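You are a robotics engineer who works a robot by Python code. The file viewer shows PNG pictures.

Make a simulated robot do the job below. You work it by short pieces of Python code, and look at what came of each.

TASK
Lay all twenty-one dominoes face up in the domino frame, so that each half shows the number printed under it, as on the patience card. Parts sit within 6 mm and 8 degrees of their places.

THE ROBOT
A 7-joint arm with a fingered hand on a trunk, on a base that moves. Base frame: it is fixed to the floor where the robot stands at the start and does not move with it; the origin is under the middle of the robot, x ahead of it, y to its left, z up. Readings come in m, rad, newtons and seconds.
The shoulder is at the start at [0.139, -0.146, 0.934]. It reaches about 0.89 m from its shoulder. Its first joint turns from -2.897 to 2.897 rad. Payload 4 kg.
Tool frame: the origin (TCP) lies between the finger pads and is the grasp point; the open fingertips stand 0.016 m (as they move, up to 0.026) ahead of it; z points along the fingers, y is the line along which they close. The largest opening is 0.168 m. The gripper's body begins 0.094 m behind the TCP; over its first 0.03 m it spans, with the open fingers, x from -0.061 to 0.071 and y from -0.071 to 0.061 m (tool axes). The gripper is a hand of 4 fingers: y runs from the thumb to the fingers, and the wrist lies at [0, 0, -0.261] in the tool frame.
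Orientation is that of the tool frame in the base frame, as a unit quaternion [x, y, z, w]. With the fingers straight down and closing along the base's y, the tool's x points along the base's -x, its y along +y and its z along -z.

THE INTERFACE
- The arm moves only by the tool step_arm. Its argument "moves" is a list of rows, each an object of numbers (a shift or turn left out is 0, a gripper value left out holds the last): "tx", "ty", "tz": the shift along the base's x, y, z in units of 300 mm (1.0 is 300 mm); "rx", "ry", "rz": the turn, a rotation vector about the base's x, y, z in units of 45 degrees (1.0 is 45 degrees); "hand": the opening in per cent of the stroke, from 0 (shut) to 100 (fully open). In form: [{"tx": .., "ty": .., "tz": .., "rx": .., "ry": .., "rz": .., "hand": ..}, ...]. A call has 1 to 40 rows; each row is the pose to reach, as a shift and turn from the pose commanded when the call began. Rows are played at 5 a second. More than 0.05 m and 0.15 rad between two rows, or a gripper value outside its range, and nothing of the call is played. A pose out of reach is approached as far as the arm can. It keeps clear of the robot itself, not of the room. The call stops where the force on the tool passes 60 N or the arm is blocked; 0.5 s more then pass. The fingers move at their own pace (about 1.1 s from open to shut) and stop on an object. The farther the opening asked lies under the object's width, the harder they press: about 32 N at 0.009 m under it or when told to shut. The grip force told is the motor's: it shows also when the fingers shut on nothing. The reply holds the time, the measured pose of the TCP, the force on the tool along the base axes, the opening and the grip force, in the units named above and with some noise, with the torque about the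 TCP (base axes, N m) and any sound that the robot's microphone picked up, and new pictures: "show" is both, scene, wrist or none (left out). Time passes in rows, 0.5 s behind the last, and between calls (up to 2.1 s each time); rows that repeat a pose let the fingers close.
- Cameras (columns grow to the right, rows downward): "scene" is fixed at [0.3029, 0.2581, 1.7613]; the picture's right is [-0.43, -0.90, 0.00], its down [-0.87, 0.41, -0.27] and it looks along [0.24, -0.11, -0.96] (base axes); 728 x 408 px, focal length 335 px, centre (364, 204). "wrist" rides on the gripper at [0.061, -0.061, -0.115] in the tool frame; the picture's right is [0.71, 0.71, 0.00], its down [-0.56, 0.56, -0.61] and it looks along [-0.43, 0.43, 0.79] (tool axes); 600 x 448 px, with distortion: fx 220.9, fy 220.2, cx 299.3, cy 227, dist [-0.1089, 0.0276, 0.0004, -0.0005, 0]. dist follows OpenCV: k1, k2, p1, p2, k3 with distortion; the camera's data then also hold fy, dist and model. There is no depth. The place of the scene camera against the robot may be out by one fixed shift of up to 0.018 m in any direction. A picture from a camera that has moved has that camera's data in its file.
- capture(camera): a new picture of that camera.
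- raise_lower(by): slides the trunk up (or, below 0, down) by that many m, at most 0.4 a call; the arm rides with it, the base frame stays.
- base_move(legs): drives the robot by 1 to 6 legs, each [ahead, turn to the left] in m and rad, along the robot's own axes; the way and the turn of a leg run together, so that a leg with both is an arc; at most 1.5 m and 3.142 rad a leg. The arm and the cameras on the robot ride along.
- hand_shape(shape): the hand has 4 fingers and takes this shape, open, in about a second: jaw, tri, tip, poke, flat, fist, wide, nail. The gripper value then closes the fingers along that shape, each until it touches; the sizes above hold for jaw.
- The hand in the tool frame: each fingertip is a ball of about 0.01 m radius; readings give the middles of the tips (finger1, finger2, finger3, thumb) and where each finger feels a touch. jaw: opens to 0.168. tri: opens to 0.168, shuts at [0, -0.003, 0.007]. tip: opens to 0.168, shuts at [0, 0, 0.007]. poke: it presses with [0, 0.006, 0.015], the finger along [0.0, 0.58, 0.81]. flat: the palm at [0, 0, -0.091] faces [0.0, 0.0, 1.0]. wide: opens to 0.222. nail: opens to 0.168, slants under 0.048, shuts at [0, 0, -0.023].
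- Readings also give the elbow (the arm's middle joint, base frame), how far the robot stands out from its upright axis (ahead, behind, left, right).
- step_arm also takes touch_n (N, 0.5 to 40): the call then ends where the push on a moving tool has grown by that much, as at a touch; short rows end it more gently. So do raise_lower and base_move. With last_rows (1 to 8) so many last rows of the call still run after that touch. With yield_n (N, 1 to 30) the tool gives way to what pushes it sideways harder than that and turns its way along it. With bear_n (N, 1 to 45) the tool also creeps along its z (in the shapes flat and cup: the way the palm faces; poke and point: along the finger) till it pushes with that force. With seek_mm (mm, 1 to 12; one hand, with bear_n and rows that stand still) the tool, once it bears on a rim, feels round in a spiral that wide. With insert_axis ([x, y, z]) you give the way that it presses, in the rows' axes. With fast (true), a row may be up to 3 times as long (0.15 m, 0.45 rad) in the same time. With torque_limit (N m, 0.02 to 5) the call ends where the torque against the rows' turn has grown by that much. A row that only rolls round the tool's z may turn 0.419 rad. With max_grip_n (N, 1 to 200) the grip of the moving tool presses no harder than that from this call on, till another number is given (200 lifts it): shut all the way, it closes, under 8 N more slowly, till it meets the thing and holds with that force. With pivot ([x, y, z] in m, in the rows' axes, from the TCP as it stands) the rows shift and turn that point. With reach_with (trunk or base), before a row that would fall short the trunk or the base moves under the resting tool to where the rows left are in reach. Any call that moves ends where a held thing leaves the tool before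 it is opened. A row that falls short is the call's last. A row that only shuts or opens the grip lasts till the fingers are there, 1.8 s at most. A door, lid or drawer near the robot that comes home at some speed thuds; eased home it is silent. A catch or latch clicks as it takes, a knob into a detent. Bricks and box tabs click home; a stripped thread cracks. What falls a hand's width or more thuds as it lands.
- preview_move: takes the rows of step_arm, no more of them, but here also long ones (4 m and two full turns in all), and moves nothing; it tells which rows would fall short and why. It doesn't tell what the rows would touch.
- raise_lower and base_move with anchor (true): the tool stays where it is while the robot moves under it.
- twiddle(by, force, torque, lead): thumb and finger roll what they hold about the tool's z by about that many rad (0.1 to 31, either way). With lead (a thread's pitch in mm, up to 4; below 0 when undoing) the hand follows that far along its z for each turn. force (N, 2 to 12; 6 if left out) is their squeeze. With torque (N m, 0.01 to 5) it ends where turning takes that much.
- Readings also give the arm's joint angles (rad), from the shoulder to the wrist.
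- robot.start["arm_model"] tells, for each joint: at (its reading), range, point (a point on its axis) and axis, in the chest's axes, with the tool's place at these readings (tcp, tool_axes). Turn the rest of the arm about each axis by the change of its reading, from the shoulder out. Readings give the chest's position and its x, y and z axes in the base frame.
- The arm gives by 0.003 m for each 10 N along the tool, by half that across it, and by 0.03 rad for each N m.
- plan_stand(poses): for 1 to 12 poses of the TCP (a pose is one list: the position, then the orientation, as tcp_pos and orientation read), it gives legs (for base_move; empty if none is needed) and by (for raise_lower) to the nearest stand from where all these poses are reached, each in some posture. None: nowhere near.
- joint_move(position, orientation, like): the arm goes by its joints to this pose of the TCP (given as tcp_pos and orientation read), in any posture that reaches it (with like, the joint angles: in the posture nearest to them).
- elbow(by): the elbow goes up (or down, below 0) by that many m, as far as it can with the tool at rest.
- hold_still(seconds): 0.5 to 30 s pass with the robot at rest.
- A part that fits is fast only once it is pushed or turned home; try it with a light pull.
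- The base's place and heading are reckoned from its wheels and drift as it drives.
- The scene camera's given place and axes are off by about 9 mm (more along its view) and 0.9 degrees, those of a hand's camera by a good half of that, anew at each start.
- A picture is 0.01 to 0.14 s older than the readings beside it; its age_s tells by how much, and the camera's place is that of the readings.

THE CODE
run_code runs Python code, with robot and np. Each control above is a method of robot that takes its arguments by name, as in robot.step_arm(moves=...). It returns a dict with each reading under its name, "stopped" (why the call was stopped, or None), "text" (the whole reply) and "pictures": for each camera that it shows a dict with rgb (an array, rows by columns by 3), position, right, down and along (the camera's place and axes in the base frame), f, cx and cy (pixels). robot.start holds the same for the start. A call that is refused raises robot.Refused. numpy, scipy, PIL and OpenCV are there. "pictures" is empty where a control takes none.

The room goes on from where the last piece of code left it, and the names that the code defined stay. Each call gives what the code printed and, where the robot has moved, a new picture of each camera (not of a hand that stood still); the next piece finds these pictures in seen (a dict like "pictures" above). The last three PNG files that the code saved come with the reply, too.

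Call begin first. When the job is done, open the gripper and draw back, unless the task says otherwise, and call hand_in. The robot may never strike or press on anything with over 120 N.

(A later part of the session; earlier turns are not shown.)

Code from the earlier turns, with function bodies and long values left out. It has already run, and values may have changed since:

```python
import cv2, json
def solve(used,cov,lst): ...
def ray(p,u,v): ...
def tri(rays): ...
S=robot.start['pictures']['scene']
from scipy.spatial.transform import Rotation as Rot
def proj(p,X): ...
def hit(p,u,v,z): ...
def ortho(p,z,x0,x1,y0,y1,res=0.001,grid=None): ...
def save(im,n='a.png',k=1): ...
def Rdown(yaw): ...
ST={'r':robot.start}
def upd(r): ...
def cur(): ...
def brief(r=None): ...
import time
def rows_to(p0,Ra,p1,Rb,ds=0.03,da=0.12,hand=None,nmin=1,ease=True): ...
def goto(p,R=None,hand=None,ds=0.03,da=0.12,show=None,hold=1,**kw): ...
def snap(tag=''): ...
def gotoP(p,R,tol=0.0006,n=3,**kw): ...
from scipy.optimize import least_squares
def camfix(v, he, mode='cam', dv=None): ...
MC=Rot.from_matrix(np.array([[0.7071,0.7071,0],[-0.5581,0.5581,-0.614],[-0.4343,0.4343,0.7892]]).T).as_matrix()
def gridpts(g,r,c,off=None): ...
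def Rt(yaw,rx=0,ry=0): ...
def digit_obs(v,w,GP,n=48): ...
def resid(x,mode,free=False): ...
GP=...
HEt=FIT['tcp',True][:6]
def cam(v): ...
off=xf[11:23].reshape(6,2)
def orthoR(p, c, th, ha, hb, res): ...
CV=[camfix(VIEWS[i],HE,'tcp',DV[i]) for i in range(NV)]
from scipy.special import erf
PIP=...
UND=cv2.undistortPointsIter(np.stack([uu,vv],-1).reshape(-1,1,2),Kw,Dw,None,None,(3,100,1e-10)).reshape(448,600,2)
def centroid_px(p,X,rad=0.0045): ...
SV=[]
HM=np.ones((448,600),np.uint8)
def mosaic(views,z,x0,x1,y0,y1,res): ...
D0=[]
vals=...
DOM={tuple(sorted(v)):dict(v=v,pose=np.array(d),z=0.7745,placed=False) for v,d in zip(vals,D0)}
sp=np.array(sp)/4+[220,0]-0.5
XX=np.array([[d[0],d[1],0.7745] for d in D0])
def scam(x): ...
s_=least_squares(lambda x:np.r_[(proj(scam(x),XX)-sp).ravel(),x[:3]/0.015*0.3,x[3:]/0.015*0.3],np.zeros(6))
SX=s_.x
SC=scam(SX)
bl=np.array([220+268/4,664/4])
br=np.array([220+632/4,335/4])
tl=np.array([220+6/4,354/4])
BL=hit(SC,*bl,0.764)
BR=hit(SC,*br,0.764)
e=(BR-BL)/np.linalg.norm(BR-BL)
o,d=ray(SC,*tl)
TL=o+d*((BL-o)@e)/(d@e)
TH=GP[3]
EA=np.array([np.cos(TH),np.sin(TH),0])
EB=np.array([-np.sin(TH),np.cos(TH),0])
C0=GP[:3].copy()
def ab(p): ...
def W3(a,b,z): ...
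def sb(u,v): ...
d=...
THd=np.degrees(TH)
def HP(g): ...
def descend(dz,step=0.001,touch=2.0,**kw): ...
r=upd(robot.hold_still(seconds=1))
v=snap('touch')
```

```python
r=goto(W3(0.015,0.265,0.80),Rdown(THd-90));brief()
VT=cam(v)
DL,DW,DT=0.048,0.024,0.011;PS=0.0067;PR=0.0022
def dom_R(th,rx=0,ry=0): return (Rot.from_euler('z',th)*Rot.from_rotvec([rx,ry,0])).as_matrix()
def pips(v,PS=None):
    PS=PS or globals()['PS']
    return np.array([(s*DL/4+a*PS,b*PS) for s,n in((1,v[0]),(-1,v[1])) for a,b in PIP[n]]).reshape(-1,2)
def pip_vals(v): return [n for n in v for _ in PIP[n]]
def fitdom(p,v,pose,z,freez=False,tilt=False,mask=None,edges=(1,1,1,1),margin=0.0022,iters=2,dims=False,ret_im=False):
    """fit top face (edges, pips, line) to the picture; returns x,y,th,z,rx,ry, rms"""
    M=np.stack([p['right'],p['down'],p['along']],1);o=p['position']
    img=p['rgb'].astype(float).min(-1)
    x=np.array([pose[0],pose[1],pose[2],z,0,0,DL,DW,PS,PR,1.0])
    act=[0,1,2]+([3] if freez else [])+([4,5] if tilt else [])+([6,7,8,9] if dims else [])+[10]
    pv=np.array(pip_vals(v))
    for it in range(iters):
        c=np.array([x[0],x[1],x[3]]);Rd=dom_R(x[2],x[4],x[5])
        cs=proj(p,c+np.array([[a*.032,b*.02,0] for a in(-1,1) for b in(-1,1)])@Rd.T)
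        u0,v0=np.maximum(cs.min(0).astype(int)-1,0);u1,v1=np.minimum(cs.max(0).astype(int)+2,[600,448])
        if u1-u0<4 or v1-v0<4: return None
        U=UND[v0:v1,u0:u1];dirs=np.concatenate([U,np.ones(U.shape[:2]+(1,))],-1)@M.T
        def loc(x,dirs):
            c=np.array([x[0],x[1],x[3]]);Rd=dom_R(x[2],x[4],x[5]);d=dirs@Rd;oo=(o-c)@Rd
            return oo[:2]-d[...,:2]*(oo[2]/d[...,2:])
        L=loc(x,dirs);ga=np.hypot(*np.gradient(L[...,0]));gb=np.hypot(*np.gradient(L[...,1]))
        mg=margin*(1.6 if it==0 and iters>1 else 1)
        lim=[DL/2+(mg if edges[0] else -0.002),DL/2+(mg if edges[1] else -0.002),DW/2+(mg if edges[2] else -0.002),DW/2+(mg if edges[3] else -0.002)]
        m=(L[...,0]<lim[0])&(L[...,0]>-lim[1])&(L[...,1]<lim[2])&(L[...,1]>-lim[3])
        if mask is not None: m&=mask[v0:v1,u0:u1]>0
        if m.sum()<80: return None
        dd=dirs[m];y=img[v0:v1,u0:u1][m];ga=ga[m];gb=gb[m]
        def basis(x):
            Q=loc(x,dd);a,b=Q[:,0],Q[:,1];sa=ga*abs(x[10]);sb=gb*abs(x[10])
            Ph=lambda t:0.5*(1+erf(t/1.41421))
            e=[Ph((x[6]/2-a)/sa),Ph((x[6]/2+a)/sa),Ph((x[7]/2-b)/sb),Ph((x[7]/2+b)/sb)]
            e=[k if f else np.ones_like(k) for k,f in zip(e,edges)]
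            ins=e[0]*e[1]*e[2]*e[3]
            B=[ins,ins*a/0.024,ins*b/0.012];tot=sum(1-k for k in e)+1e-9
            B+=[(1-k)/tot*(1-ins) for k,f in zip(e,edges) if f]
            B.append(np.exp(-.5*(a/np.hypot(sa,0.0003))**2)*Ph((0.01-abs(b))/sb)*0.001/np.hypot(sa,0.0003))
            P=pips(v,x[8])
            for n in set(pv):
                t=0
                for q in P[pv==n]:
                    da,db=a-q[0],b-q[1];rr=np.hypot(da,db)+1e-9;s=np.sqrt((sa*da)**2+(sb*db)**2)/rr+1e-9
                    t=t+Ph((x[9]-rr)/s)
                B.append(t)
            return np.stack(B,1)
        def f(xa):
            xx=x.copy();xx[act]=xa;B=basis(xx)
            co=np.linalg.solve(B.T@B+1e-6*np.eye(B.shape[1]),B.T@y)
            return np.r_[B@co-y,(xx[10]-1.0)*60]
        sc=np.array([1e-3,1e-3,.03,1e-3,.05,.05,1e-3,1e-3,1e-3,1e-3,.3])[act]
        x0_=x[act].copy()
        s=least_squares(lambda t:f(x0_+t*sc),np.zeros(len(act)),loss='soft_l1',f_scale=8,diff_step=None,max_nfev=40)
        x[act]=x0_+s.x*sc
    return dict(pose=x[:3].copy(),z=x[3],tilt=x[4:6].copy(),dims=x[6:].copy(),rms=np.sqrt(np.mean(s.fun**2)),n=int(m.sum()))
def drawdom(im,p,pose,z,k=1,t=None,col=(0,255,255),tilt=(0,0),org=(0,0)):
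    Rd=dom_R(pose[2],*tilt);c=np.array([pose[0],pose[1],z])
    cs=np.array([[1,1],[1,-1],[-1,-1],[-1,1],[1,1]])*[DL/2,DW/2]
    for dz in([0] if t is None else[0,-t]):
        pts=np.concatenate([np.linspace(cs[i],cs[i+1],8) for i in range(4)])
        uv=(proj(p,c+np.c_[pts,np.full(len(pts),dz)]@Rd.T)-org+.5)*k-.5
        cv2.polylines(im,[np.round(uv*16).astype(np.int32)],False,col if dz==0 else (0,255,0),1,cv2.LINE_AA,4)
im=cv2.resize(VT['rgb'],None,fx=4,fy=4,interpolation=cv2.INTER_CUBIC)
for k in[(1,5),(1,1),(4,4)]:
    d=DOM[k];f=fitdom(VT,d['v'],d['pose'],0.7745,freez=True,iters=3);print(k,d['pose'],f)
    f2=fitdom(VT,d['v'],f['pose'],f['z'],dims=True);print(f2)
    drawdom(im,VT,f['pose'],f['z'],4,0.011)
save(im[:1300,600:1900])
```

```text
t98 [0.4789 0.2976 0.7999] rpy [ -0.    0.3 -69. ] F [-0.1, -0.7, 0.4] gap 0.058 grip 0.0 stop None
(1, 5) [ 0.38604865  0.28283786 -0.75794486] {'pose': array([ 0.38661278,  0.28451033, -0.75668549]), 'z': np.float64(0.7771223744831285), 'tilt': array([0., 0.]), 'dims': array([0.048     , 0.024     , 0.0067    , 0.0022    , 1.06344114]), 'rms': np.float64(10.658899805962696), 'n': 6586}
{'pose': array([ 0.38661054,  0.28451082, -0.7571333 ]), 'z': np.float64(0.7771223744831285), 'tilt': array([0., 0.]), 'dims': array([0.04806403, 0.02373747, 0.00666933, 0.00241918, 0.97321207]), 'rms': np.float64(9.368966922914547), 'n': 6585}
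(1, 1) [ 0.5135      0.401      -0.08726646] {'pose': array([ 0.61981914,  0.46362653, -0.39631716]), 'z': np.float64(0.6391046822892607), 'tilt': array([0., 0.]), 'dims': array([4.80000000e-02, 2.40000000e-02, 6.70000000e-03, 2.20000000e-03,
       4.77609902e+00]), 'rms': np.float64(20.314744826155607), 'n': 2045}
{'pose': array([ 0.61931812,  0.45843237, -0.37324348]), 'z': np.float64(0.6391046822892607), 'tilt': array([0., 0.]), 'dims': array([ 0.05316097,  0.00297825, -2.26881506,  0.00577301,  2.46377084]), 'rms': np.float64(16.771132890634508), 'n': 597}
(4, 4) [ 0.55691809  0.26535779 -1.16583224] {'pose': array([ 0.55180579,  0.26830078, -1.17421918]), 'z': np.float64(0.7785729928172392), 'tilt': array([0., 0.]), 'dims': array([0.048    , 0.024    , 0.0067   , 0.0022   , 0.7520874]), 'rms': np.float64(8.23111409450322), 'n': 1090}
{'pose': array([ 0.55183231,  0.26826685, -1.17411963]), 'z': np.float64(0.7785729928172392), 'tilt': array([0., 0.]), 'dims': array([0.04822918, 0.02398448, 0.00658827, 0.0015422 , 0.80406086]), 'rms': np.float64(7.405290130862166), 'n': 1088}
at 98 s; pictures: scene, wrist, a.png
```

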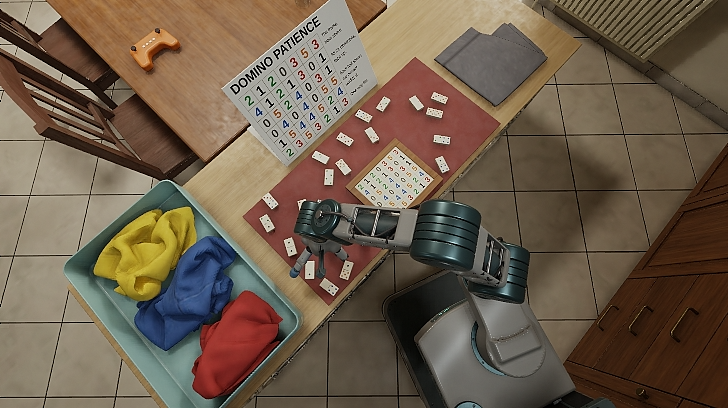

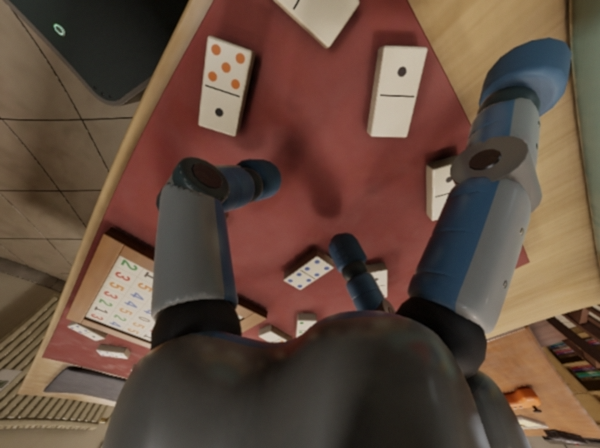

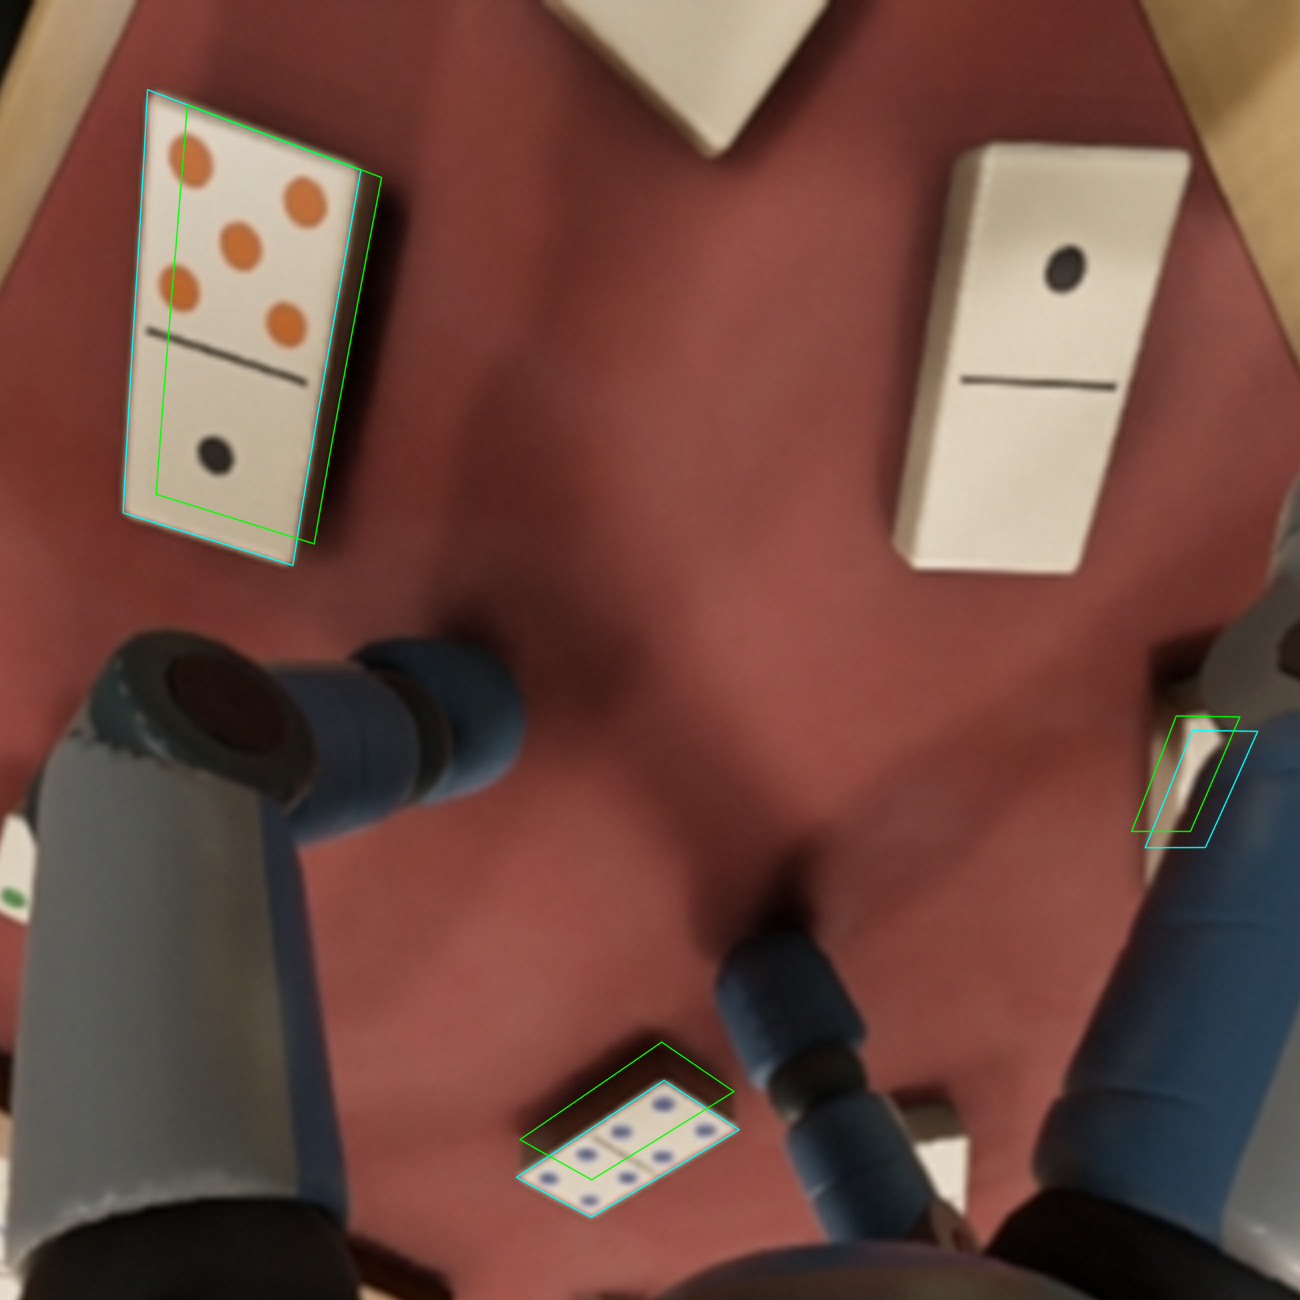

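```python
PR=0.0024
def visible(p,pose,z,mask=HM):
    Rd=dom_R(pose[2]);cs=np.array([[a*.027,b*.015,0] for a in(-1,0,1) for b in(-1,0,1)])@Rd.T+[pose[0],pose[1],z]
    uv=np.round(proj(p,cs)).astype(int)
    if (uv<2).any() or (uv[:,0]>597).any() or (uv[:,1]>445).any(): return False
    return mask[uv[:,1],uv[:,0]].all()
t0=time.time();ALL=[]
for k,d in DOM.items():
    rays=[];fs=[];ps=[]
    for p in SV+CV:
        dist=np.linalg.norm(p['position']-[*d['pose'][:2],0.775])
        if dist<0.31 and visible(p,d['pose'],0.7745):
            f=fitdom(p,d['v'],d['pose'],0.7745,freez=True)
            if f is None or f['rms']>14: continue
            X=np.array([*f['pose'][:2],f['z']]);dd=X-p['position'];rays.append((p['position'],dd/np.linalg.norm(dd)));fs.append(f);ps.append(np.linalg.norm(dd))
    if len(rays)>=3:
        X,e=tri(rays);sc=[np.linalg.norm(X-o)/q for (o,_),q in zip(rays,ps)]
        print(k,len(rays),X.round(4),'res %.4f'%np.mean(e),'L %.2f +- %.2f'%(48*np.median(sc),48*np.std(sc)),'th',np.degrees(np.median([f['pose'][2] for f in fs])).round(1))
print(time.time()-t0)
```

```text
(3, 3) 3 [0.7588 0.1222 0.7734] res 0.0002 L 50.28 +- 0.09 th 32.3
(2, 4) 7 [ 0.6285 -0.153   0.7729] res 0.0005 L 50.06 +- 0.17 th 54.9
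(1, 4) 5 [ 0.5541 -0.1146  0.7736] res 0.0003 L 50.12 +- 0.22 th -2.3
(4, 4) 4 [0.557  0.2659 0.773 ] res 0.0004 L 50.05 +- 0.14 th -67.0
(2, 5) 3 [0.4533 0.2047 0.7733] res 0.0003 L 50.07 +- 0.13 th 31.5
(1, 5) 3 [0.3858 0.2831 0.7738] res 0.0004 L 49.86 +- 0.08 th -43.4
16.7600314617157
at 98 s; pictures: none, as the robot has not moved
```

```python
DL,DW,PS,PR=0.05,0.025,0.00695,0.0025;ZT=0.7733;ZF=GP[2]
CMD={}
def sync():
    CMD['p'],CMD['R']=cur()
def mv(p,R=None,hand=None,ds=0.03,da=0.12,hold=1,nmin=1,**kw):
    p=np.array(p,float)
    if R is None:R=CMD['R']
    rows=rows_to(CMD['p'],CMD['R'],p,R,ds,da,hand,nmin);rows+=[rows[-1]]*hold
    assert len(rows)<=40,len(rows)
    r=upd(robot.step_arm(moves=rows,**kw))
    if r['stopped']:
        d=p-CMD['p'];q,Rq=cur();t=np.clip((q-CMD['p'])@d/max(d@d,1e-12),0,1)
        CMD['p']=CMD['p']+t*d;CMD['R']=Rot.from_rotvec((R*CMD['R'].inv()).as_rotvec()*t)*CMD['R']
        if 'touch_n' not in kw: print('STOPPED',r['stopped'])
    else: CMD['p'],CMD['R']=p,R
    return r
def grid_pose(v,prior=None):
    w=prior or cam(v)
    for it in range(2):
        O,_=digit_obs(v,w,GP);O=np.array(O)
        def mk(dv):
            M=Rot.from_rotvec(dv[3:]).as_matrix()@np.stack([w['right'],w['down'],w['along']],1)
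            q=dict(w);q.update(position=w['position']+dv[:3],right=M[:,0],down=M[:,1],along=M[:,2]);return q
        s=least_squares(lambda dv:(proj(mk(dv),gridpts(GP,O[:,0],O[:,1],off))-O[:,2:]).ravel(),np.zeros(6),loss='soft_l1',f_scale=0.3,x_scale=0.001)
        w=mk(s.x)
    return w,len(O)
def tool_of(w):
    M=np.stack([w['right'],w['down'],w['along']],1)@Rot.from_rotvec(HEt[3:]).as_matrix().T
    o=w['position']-M@HEt[:3];R=Rot.from_matrix(M@MC.T);return o-R.apply([0.061,-0.061,-0.1155]),R
sync()
mv(W3(0.015,0.265,0.85));mv(W3(0,0,0.85),Rdown(THd),hand=HP(0.06));mv(W3(0,0,0.81))
base=W3(0,0,0.81)
for d in [(0,0,0),(0,0,0),(1,0,0),(2,0,0),(2.5,0,0),(1.5,0,0),(0,0,0),(0,1,0),(0,2,0),(0,1,0),(0,0,0),(0,0,-3),(0,0,-6),(0,0,-9),(0,0,-10),(0,0,0),(30,30,20),(0,0,0),(-30,0,20),(0,0,0)]:
    r=mv(base+np.array(d)/1000,hold=2);v=snap();w,n=grid_pose(v);p,R=tool_of(w);p2,R2=tool_of(cam(v))
    print(d,n,'vis-cmd',((p-CMD['p'])*1000).round(2),np.degrees((R*CMD['R'].inv()).as_rotvec()).round(2),'read-cmd',((v['tcp']-CMD['p'])*1000).round(1),'avg-cmd',((p2-CMD['p'])*1000).round(1))
```

```text
(0, 0, 0) 24 vis-cmd [-0.45 -0.6  -0.79] [-0.22 -0.35  0.1 ] read-cmd [ 0.1 -0.1 -0.5] avg-cmd [ 0.1  0.3 -0.7]
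(0, 0, 0) 23 vis-cmd [-0.46 -0.55 -0.68] [-0.26 -0.37  0.09] read-cmd [ 0.2 -0.1 -0.5] avg-cmd [ 0.2  0.4 -0.7]
(1, 0, 0) 24 vis-cmd [-0.4  -0.94 -0.94] [-0.18 -0.3   0.1 ] read-cmd [-0.  -0.4 -1.4] avg-cmd [ 0.  -0.7 -1.5]
(2, 0, 0) 23 vis-cmd [-0.06 -0.41  0.12] [-0.23 -0.36  0.08] read-cmd [-0.3 -0.8  0.1] avg-cmd [ 0.1 -0.1 -0. ]
(2.5, 0, 0) 23 vis-cmd [-0.58 -0.45  0.06] [-0.24 -0.35  0.08] read-cmd [-0.8 -0.8  0. ] avg-cmd [-0.4 -0.1 -0.1]
(1.5, 0, 0) 23 vis-cmd [ 0.43 -0.45  0.07] [-0.23 -0.35  0.08] read-cmd [ 0.2 -0.8  0. ] avg-cmd [ 0.6 -0.1 -0.1]
(0, 0, 0) 25 vis-cmd [-0.28 -0.5  -0.12] [-0.19 -0.35  0.09] read-cmd [-0.  -0.2 -0.5] avg-cmd [-0.2 -0.7 -0.3]
(0, 1, 0) 26 vis-cmd [ 0.2  -0.56 -0.18] [-0.18 -0.31  0.1 ] read-cmd [ 1.  -0.5 -1. ] avg-cmd [ 0.6 -0.3 -0.3]
(0, 2, 0) 23 vis-cmd [ 0.75 -0.59 -0.22] [-0.23 -0.32  0.05] read-cmd [ 1.2  0.7 -0.8] avg-cmd [ 1.7  0.2 -1.1]
(0, 1, 0) 24 vis-cmd [ 0.27 -0.49  0.71] [-0.24 -0.33  0.08] read-cmd [-0.5  0.5  1. ] avg-cmd [0.6 0.3 0.1]
(0, 0, 0) 26 vis-cmd [-0.17 -0.44  0.46] [-0.15 -0.31  0.1 ] read-cmd [0.1 0.7 0.2] avg-cmd [-0.2  0.2  0.5]
(0, 0, -3) 21 vis-cmd [-0.3  -0.48  0.42] [-0.24 -0.33  0.08] read-cmd [ 0.6  1.1 -0.1] avg-cmd [0.3 0.5 0.2]
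(0, 0, -6) 17 vis-cmd [-0.34 -0.45  0.3 ] [-0.27 -0.27  0.09] read-cmd [-0.5 -0.6 -0.2] avg-cmd [-0.3 -0.5 -0.5]
(0, 0, -9) 19 vis-cmd [0.29 0.5  0.18] [-0.16 -0.24  0.1 ] read-cmd [ 0.9  1.5 -0.9] avg-cmd [ 0.6  1.3 -1.2]
(0, 0, -10) 17 vis-cmd [-0.08 -0.38  0.05] [-0.19 -0.18  0.07] read-cmd [0.1 0.6 0.6] avg-cmd [ 0.4  0.4 -0.1]
(0, 0, 0) 25 vis-cmd [ 0.8  -0.89  0.63] [-0.16 -0.36  0.08] read-cmd [1.4 0.7 0.9] avg-cmd [ 1.4 -0.1  0.7]
(30, 30, 20) 29 vis-cmd [ 0.55  0.12 -0.28] [-0.19 -0.12 -0.08] read-cmd [0.2 1.  0.5] avg-cmd [ 0.   0.2 -0.1]
(0, 0, 0) 25 vis-cmd [0.2  0.05 0.1 ] [-0.17 -0.23  0.06] read-cmd [0.3 0.7 0.7] avg-cmd [ 0.4  0.5 -0.4]
(-30, 0, 20) 23 vis-cmd [-0.09 -0.12  0.17] [-0.09 -0.08  0.  ] read-cmd [-0.9  0.9 -0.9] avg-cmd [-0.6  1.1 -0.6]
(0, 0, 0) 23 vis-cmd [-0.74 -0.71 -0.34] [-0.1  -0.07  0.08] read-cmd [-0.4  0.5 -0.5] avg-cmd [-0.5  0.3 -0.3]
at 118 s; pictures: scene, wrist
```

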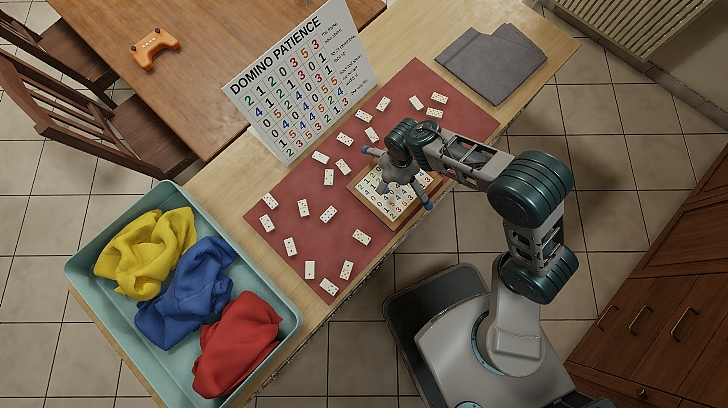

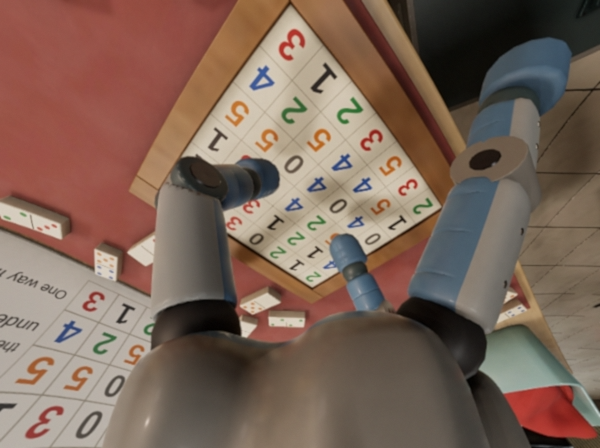

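```python
d=DOM[(0,1)];f=fitdom(VT,d['v'],d['pose'],0.7733,freez=True,edges=(1,1,1,0),iters=3);print(f)
ims=[]
for t in(0.008,0.010,0.012):
    im=cv2.resize(VT['rgb'],None,fx=8,fy=8,interpolation=cv2.INTER_CUBIC);drawdom(im,VT,f['pose'],f['z'],8,t);ims.append(im[200:1250,2900:3650])
save(np.hstack(ims),k=0.85)
def camc(v):
    # camera from the commanded pose
    q=dict(v);q['tcp']=v['cmdp'];q['q']=v['cmdq'];return camfix(q,HEt,'tcp')
def look(tag=''):
    v=snap(tag);v['cmdp']=CMD['p'].copy();v['cmdq']=CMD['R'].as_quat();v['tips']=ST['r']['fingertips'];v['gap']=ST['r']['finger_gap']
    a=camc(v);b=cam(v)
    Ma=Rot.from_matrix(np.stack([a['right'],a['down'],a['along']],1));Mb=Rot.from_matrix(np.stack([b['right'],b['down'],b['along']],1))
    M=(Rot.from_rotvec((Mb*Ma.inv()).as_rotvec()*0.6)*Ma).as_matrix()
    a.update(position=a['position']*0.5+b['position']*0.5,right=M[:,0],down=M[:,1],along=M[:,2]);return a
def crop(p,poses,k=4,box=(190,100,420,310),t=None):
    im=cv2.resize(p['rgb'][box[1]:box[3],box[0]:box[2]],None,fx=k,fy=k,interpolation=cv2.INTER_CUBIC)
    for f in poses:
        if f: drawdom(im,p,f['pose'],f['z'],k,t,tilt=f.get('tilt',(0,0)),org=box[:2],col=f.get('col',(0,255,255)))
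    return im
d=DOM[(2,4)];yaw=np.degrees(d['pose'][2])-90
mv(W3(0,0,0.85));mv([*d['pose'][:2],0.85],Rdown(yaw),hand=HP(0.064));mv([*d['pose'][:2],0.805],hold=2);brief()
p=look();f=fitdom(p,d['v'],d['pose'],ZT);print(f);print(fitdom(p,d['v'],d['pose'],ZT,freez=True));print(d['pose'])
save(crop(p,[f]),'b.png')
```

```text
{'pose': array([ 0.43109608,  0.37796461, -0.41062516]), 'z': np.float64(0.7730821774090266), 'tilt': array([0., 0.]), 'dims': array([0.05      , 0.025     , 0.00695   , 0.0025    , 0.70674462]), 'rms': np.float64(11.293049021239963), 'n': 5495}
t122 [ 0.6289 -0.1517  0.8047] rpy [ -0.2  -0.1 -33.8] F [0.0, -0.2, 0.9] gap 0.0631 grip 0.0 stop None
{'pose': array([ 0.62904994, -0.15313463,  0.95522893]), 'z': np.float64(0.7733), 'tilt': array([0., 0.]), 'dims': array([0.05      , 0.025     , 0.00695   , 0.0025    , 1.09765459]), 'rms': np.float64(12.960353706317969), 'n': 2169}
{'pose': array([ 0.62994862, -0.15294357,  0.9550857 ]), 'z': np.float64(0.7716626439563479), 'tilt': array([0., 0.]), 'dims': array([0.05      , 0.025     , 0.00695   , 0.0025    , 0.99242112]), 'rms': np.float64(12.709375896701351), 'n': 2138}
[ 0.62882333 -0.15314301  0.98175374]
at 122 s; pictures: scene, wrist, a.png, b.png
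```

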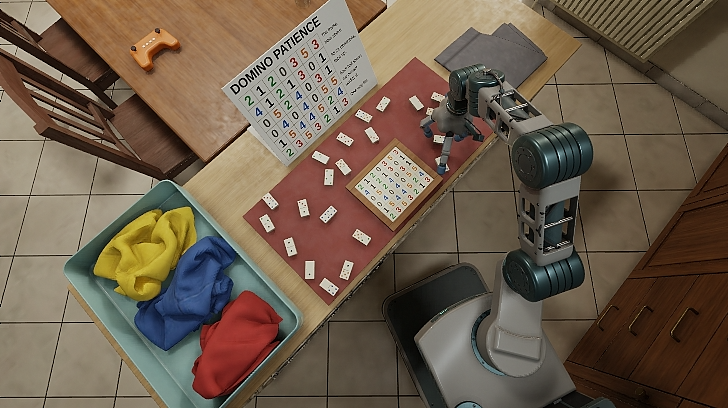

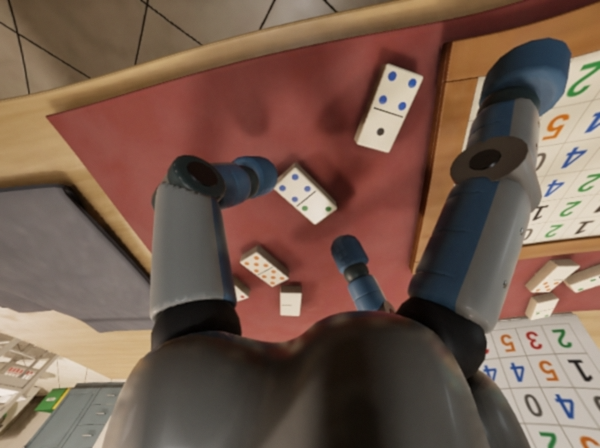

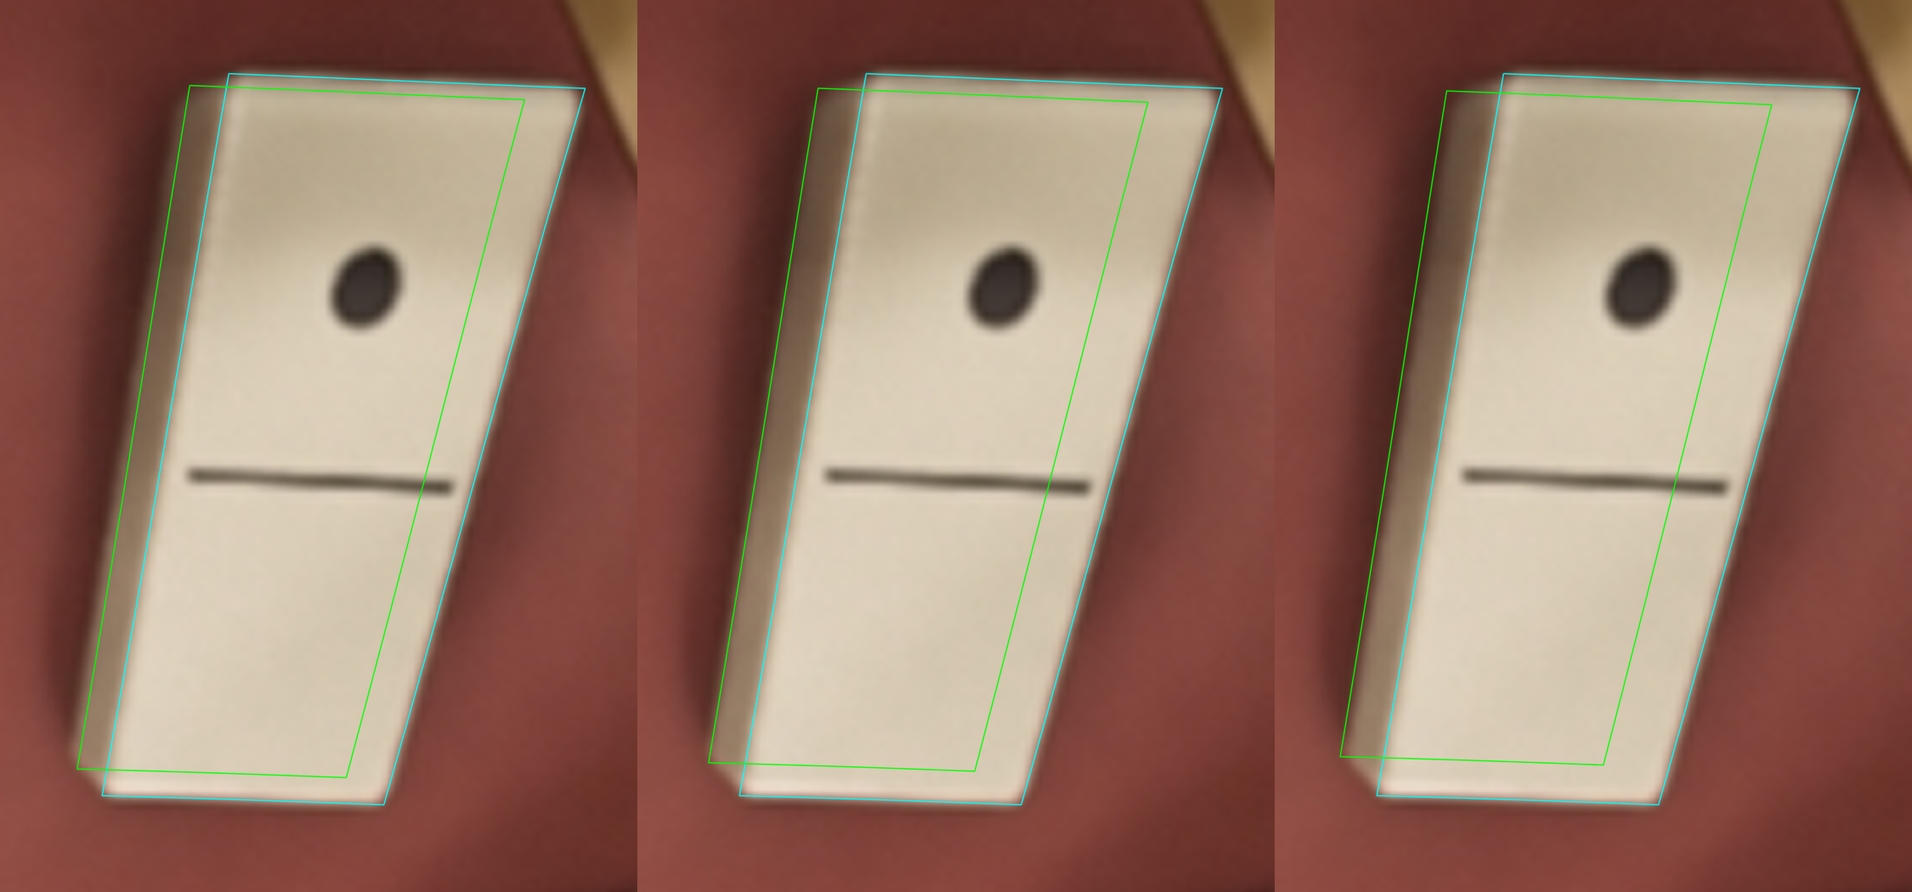

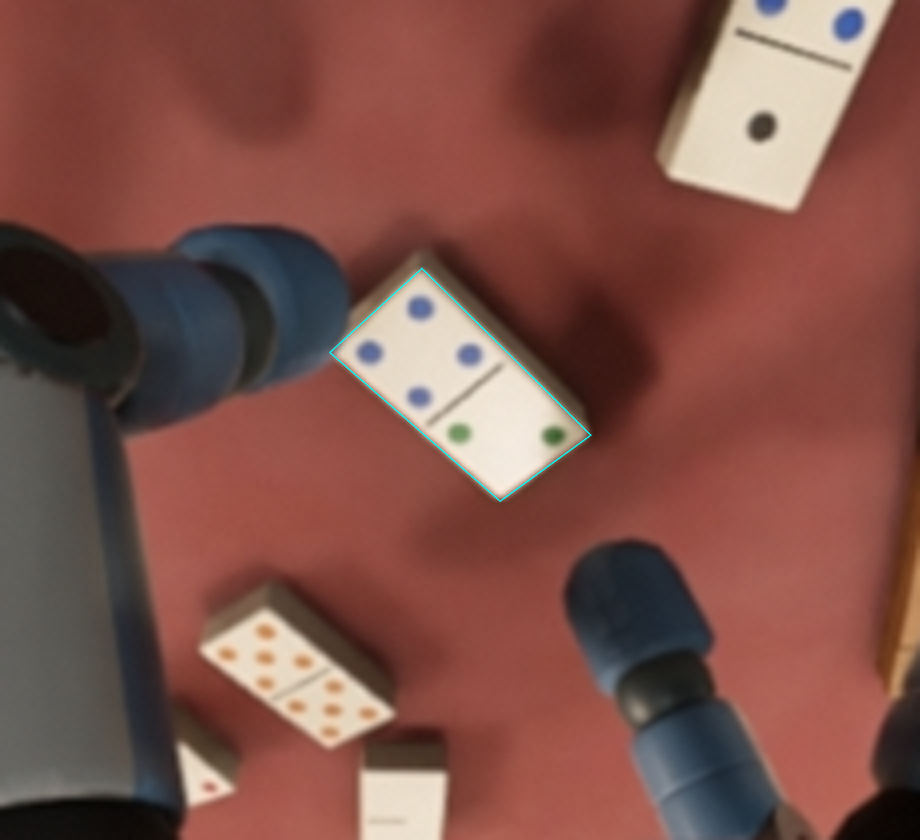

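```python
d['pose']=f['pose'];yaw=np.degrees(d['pose'][2])-90
mv([*d['pose'][:2],0.79],Rdown(yaw),hand=HP(0.06))
r=mv([*d['pose'][:2],0.7812],ds=0.003,hold=2);brief();print(r['fingertips'],r.get('touch'))
p1=look()
r=mv(CMD['p'],hand=HP(0.035),hold=6,max_grip_n=5);print(r['text'])
p2=look()
r=mv([*d['pose'][:2],0.80],ds=0.005,hold=2);print(r['text'])
p3=look()
save(np.hstack([crop(q,[],3) for q in(p1,p2,p3)]))
```

```text
t124 [ 0.6291 -0.155   0.7806] rpy [ -0.1  -0.  -35.3] F [0.1, -0.1, -0.5] gap 0.059 grip 0.0 stop None
[[0.1242, 0.0002, -0.0135], [0.0001, 0.0392, 0.0069], [-0.1244, -0.0006, -0.0136], [-0.0003, -0.0394, 0.007]] None
clock: 125.9
tcp_pos: [0.6297, -0.1533, 0.7822]
orientation: [0.303, 0.953, 0.0, -0.002]
ft_force: [0.6, -0.4, 1.5]
mean force: [-0.04, 0.11, 0.06]
ft_torque: [0.09, 0.13, -0.01]
finger_gap: 0.0453
grip_force: 5.3
shape: tip
fingertips: [[0.1056, -0.0002, 0.0007], [0.0005, 0.0326, 0.0072], [-0.1046, -0.0004, 0.0018], [-0.0011, -0.0313, 0.0069]]
touch: [[0.1149, 0.0052, 0.0062], [-0.0002, 0.0261, 0.0068], -, [0.0002, -0.0245, 0.0069]]
joint angles: [0.654, -0.536, 0.691, 1.552, 0.002, 0.904, -1.075]
elbow: [0.3844, -0.1235, 1.1953]
joints allow a turn about the tool's z of: [4.189, -1.92]
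trunk travel left (down, up): [-0.498, 0.092]
robot x, y, heading: [0.003, -0.0021, -0.002]
stands out: [0.729, 0.255, 0.267, 0.267]
chest position: [-0.0003, -0.0002, 1.0126]
chest axes: [[1.0, 0.0, 0.0001], [0.0, 1.0, 0.0], [-0.0001, 0.0, 1.0]]
clock: 127.2
tcp_pos: [0.6295, -0.1532, 0.8007]
orientation: [0.304, 0.953, -0.003, 0.0]
ft_force: [-0.3, 0.3, 0.2]
mean force: [-0.01, -0.19, 0.05]
ft_torque: [0.0, 0.02, 0.01]
finger_gap: 0.0453
grip_force: 5.3
shape: tip
fingertips: [[0.1026, 0.0005, 0.0022], [0.0005, 0.0326, 0.0072], [-0.1019, -0.0002, 0.0026], [-0.0011, -0.0313, 0.0069]]
touch: [-, [-0.0004, 0.0258, 0.0072], -, [0.0, -0.0238, 0.007]]
joint angles: [0.696, -0.593, 0.667, 1.524, 0.005, 0.951, -1.063]
elbow: [0.3764, -0.1263, 1.198]
joints allow a turn about the tool's z of: [4.189, -1.92]
trunk travel left (down, up): [-0.498, 0.092]
robot x, y, heading: [0.003, -0.0021, -0.002]
stands out: [0.728, 0.255, 0.267, 0.267]
chest position: [0.0003, -0.001, 1.0141]
chest axes: [[1.0, 0.0, 0.0], [0.0, 1.0, 0.0001], [0.0, -0.0001, 1.0]]
at 127 s; pictures: scene, wrist
```

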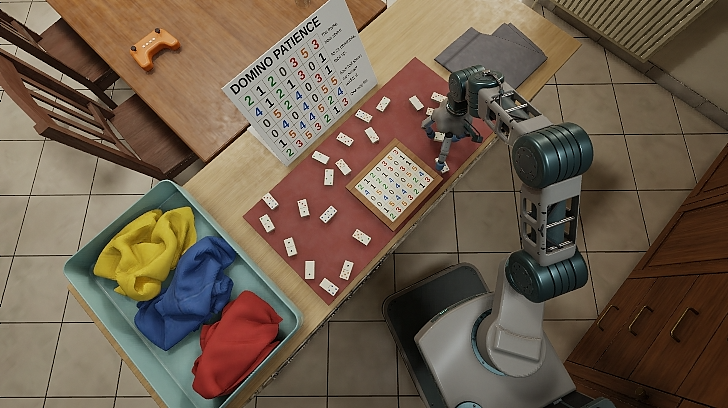

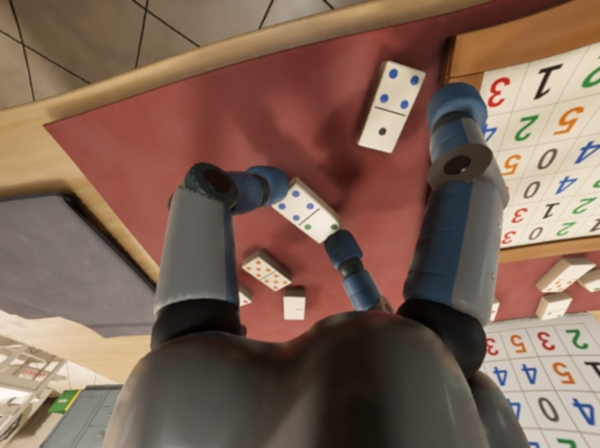

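```python
mv(W3(-0.03,-0.275,0.80));r=mv(W3(-0.03,-0.275,0.785),ds=0.005,hold=2)
def fb(r=None):
    r=r or ST['r'];print('gap',r['finger_gap'],'grip',r['grip_force'],'tips',r['fingertips'],'touch',r.get('touch'),'Fz',r.get('mean force',r['ft_force']))
fb()
r=upd(robot.hold_still(seconds=2));fb()
for g in(0.040,0.043,0.0445):
    r=mv(CMD['p'],hand=HP(g),hold=5);print(g,end=' ');fb()
p=look();save(np.hstack([crop(q,[],3) for q in(p2,p3,p)]))
```

```text
gap 0.0453 grip 5.6 tips [[0.1026, 0.0005, 0.0022], [0.0005, 0.0326, 0.0072], [-0.1019, -0.0002, 0.0026], [-0.0011, -0.0313, 0.0069]] touch [None, [-0.0002, 0.0257, 0.007], None, [0.0001, -0.0246, 0.0068]] Fz [0.07, 0.28, -0.25]
gap 0.0453 grip 5.4 tips [[0.1026, 0.0005, 0.0022], [0.0005, 0.0326, 0.0072], [-0.1019, -0.0002, 0.0026], [-0.0011, -0.0313, 0.0069]] touch [None, [-0.0004, 0.025, 0.0072], None, [0.0006, -0.0243, 0.0065]] Fz [0.13, -0.13, -0.23]
0.04 gap 0.0453 grip 4.6 tips [[0.1026, 0.0005, 0.0022], [0.0005, 0.0326, 0.0072], [-0.1019, -0.0002, 0.0026], [-0.0011, -0.0313, 0.0069]] touch [None, [0.0, 0.0254, 0.0074], None, [-0.0001, -0.0239, 0.0068]] Fz [0.09, -0.01, -0.25]
0.043 gap 0.0453 grip 5.2 tips [[0.1026, 0.0005, 0.0022], [0.0005, 0.0326, 0.0072], [-0.1019, -0.0002, 0.0026], [-0.0011, -0.0313, 0.0069]] touch [None, [-0.0007, 0.0262, 0.0071], None, [-0.0001, -0.0235, 0.0069]] Fz [-0.12, 0.18, -0.3]
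0.0445 gap 0.0468 grip 4.9 tips [[0.1045, -0.0005, 0.0012], [0.0005, 0.0326, 0.0072], [-0.109, -0.0004, 0.0003], [-0.0002, -0.032, 0.0063]] touch [None, [0.0008, 0.0255, 0.0068], None, [-0.0004, -0.0238, 0.0065]] Fz [0.02, -0.07, -0.16]
at 136 s; pictures: scene, wrist
```

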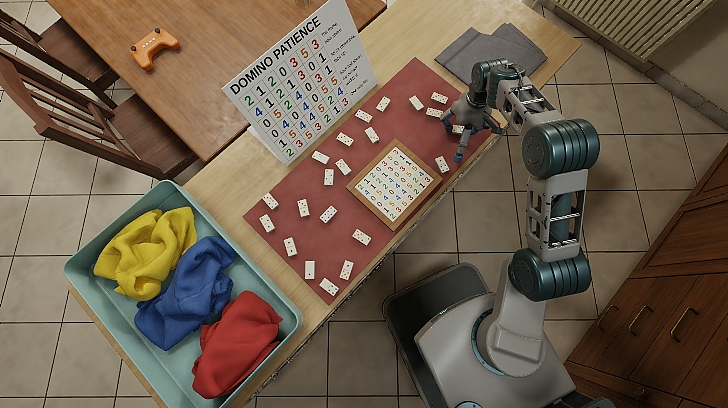

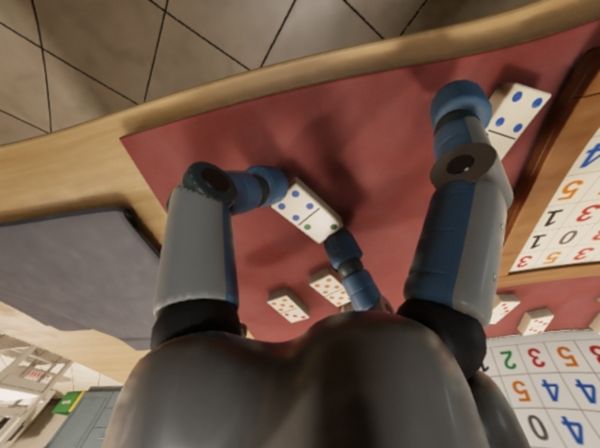

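```python
for n in(3,2,1.5,1):
    r=mv(CMD['p'],hand=HP(0.040),hold=6,max_grip_n=n);print(n,end=' ');fb()
p=look();save(np.hstack([crop(q,[],2.8) for q in(p1,p3,p)]))
```

```text
3 gap 0.0468 grip 3.3 tips [[0.1106, 0.0005, -0.0018], [0.0005, 0.0326, 0.0072], [-0.111, -0.0005, -0.0022], [-0.0002, -0.032, 0.0063]] touch [None, [0.0001, 0.0255, 0.0069], None, [-0.0001, -0.0259, 0.0061]] Fz [0.03, -0.02, 0.09]
2 gap 0.0462 grip 2.0 tips [[0.1168, -0.0009, -0.0064], [0.0005, 0.0326, 0.0072], [-0.1178, 0.0006, -0.0077], [0.0, -0.0334, 0.0072]] touch [None, [-0.0013, 0.0246, 0.0072], None, [0.0001, -0.0249, 0.0076]] Fz [-0.16, -0.11, -0.03]
1.5 gap 0.0462 grip 1.2 tips [[0.1175, -0.0005, -0.007], [0.0005, 0.0326, 0.0072], [-0.1193, 0.0002, -0.0088], [0.0, -0.0334, 0.0072]] touch [None, [0.0007, 0.0254, 0.0068], None, [-0.0001, -0.0247, 0.0065]] Fz [-0.06, 0.02, -0.07]
1 gap 0.045 grip 0.4 tips [[0.1207, 0.0004, -0.009], [0.0005, 0.0326, 0.0072], [-0.1214, -0.0003, -0.0095], [0.0, -0.0334, 0.0072]] touch [None, [0.0001, 0.0252, 0.007], None, [0.0002, -0.025, 0.0084]] Fz [-0.25, 0.05, 0.03]
at 142 s; pictures: scene, wrist, a.png
```

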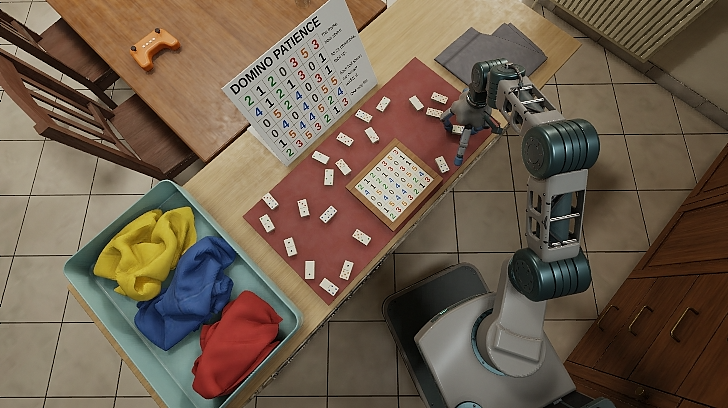

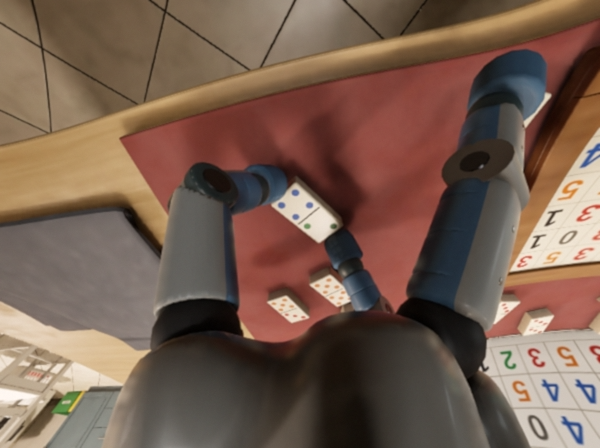

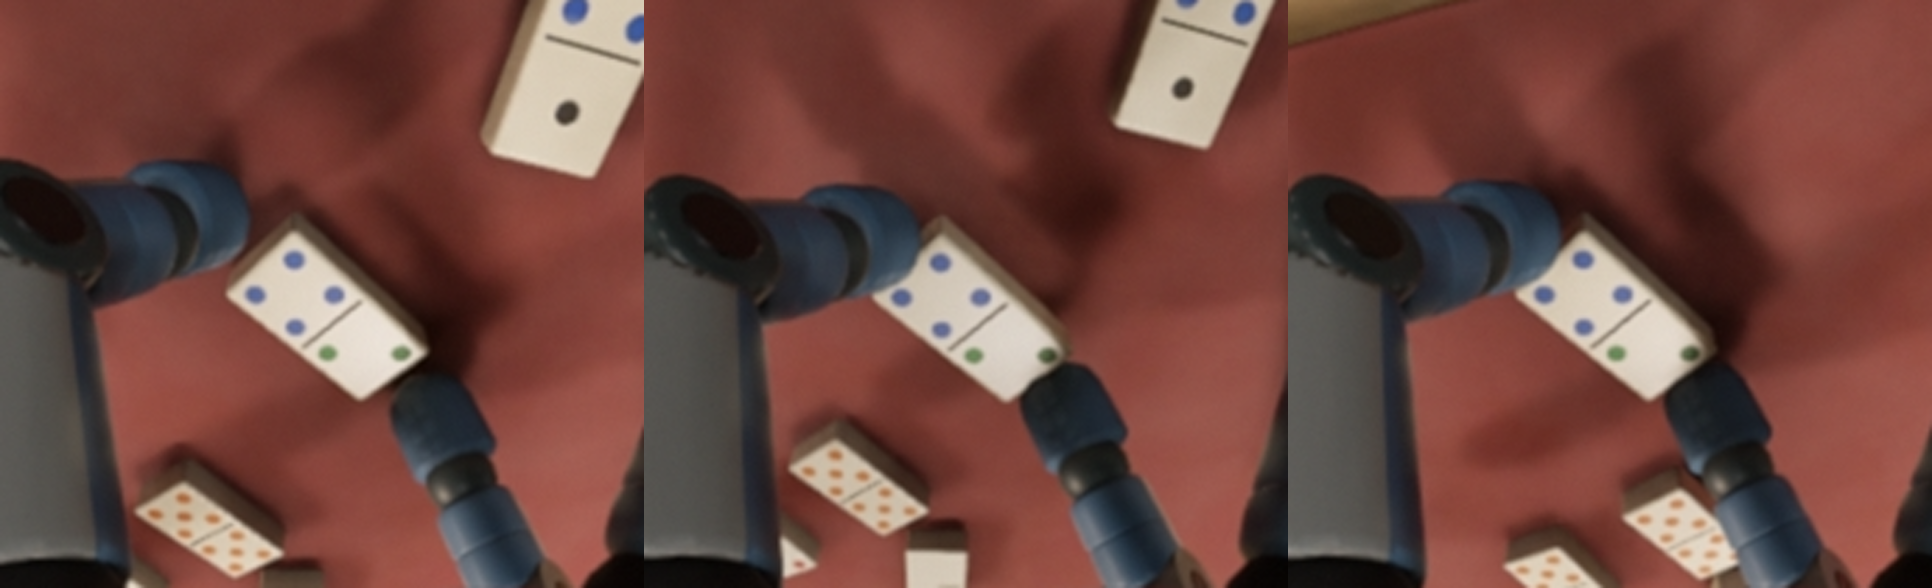

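```python
GM=np.ones((448,600),np.uint8)
cv2.fillPoly(GM,[np.array([(150,160),(262,160),(280,166),(290,180),(288,194),(278,206),(240,218),(245,335),(320,312),(345,305),(335,275),(322,250),(324,238),(335,229),(348,228),(360,240),(392,305),(410,290),(440,190),(440,120),(480,30),(600,20),(600,448),(98,448),(145,340)],np.int32)],0)
def inhand(p,v,sgn=1,z=None,**kw):
    # sgn=+1: v[0] lies toward tool +y
    R=Rot.from_quat(p['cmdq']);w=camc(p);y=R.apply([0,sgn,0]);c=p['cmdp']+R.apply([0,0,0.008 if z is None else z])
    f=fitdom(w,v,[c[0],c[1],np.arctan2(y[1],y[0])],c[2],edges=(0,0,1,1),mask=GM,**kw)
    X=R.inv().apply(np.array([*f['pose'][:2],f['z']])-p['cmdp'])
    dth=(f['pose'][2]-np.arctan2(y[1],y[0])+np.pi)%(2*np.pi)-np.pi
    return X,dth,f,w
for q in(p1,p2,p3,p):
    for kw in(dict(),dict(freez=True),dict(freez=True,tilt=True)):
        X,dth,f,w=inhand(q,(2,4),**kw);print((X*1000).round(2),np.degrees(dth).round(2),np.degrees(f['tilt']).round(1),f['rms'].round(1))
    print()
r=mv(CMD['p']+[0,0,0.004],hand=HP(0.040),hold=3,max_grip_n=1.5);fb()
pa=look();X,dth,fa,w=inhand(pa,(2,4),freez=True);print(fa)
r=mv(CMD['p'],hand=HP(0.054),hold=3);fb();print(r['text'][-300:])
pb=look();fb_=fitdom(camc(pb),(2,4),fa['pose'],ZT,freez=True,mask=GM,edges=(0,0,1,1));print(fb_)
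print((fb_['pose']-fa['pose'])*[1000,1000,57.3])
save(np.hstack([crop(w,[fa],4),crop(camc(pb),[fb_],4)]))
```

```text
[0.33 0.95 8.  ] -0.33 [0. 0.] 11.0
[-0.37  1.72  9.56] -0.27 [0. 0.] 10.6
[0.36 0.88 7.9 ] 0.69 [ 2.4 -1.7] 9.7

[0.21 1.86 8.  ] -0.14 [0. 0.] 14.7
[-0.05  2.15  8.57] -0.11 [0. 0.] 14.6
[0.79 1.2  6.66] 0.9 [ 2.9 -1.7] 14.6

[0.21 1.86 8.  ] -0.08 [0. 0.] 15.4
[-0.26  2.36  9.  ] -0.04 [0. 0.] 15.1
[0.62 1.37 6.99] 1.07 [ 3.  -1.9] 15.2

[0.49 1.07 8.  ] -0.39 [0. 0.] 16.8
[0.14 1.43 8.73] -0.39 [0. 0.] 16.5
[1.   0.48 6.77] 0.87 [ 2.9 -2.4] 16.6

gap 0.0461 grip 1.0 tips [[0.1185, -0.0002, -0.0083], [0.0005, 0.0326, 0.0072], [-0.1214, -0.0003, -0.0095], [0.0, -0.0334, 0.0072]] touch [None, [0.0005, 0.0248, 0.0061], None, [0.0, -0.0245, 0.0071]] Fz [-0.42, 0.03, -0.36]
{'pose': array([ 0.63435771, -0.22026737,  0.9519354 ]), 'z': np.float64(0.7802161876494295), 'tilt': array([0., 0.]), 'dims': array([0.05      , 0.025     , 0.00695   , 0.0025    , 0.97714494]), 'rms': np.float64(17.049090698002786), 'n': 2092}
gap 0.052 grip 0.0 tips [[0.1245, 0.0002, -0.0127], [0.0004, 0.0371, 0.0076], [-0.1239, -0.0002, -0.0132], [0.0, -0.0365, 0.0054]] touch None Fz [0.03, -0.05, 0.04]
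ints allow a turn about the tool's z of: [4.363, -1.92]
trunk travel left (down, up): [-0.498, 0.092]
robot x, y, heading: [0.003, -0.0021, -0.002]
stands out: [0.751, 0.255, 0.267, 0.308]
chest position: [0.0004, -0.001, 1.0141]
chest axes: [[1.0, 0.0, -0.0001], [0.0, 1.0, 0.0], [0.0001, 0.0, 1.0]]
{'pose': array([ 0.63473101, -0.22009778,  0.95300221]), 'z': np.float64(0.7719863443856687), 'tilt': array([0., 0.]), 'dims': array([0.05      , 0.025     , 0.00695   , 0.0025    , 0.95948746]), 'rms': np.float64(14.503299122680746), 'n': 1895}
[0.37329962 0.16959011 0.06112824]
at 145 s; pictures: scene, wrist, a.png
```

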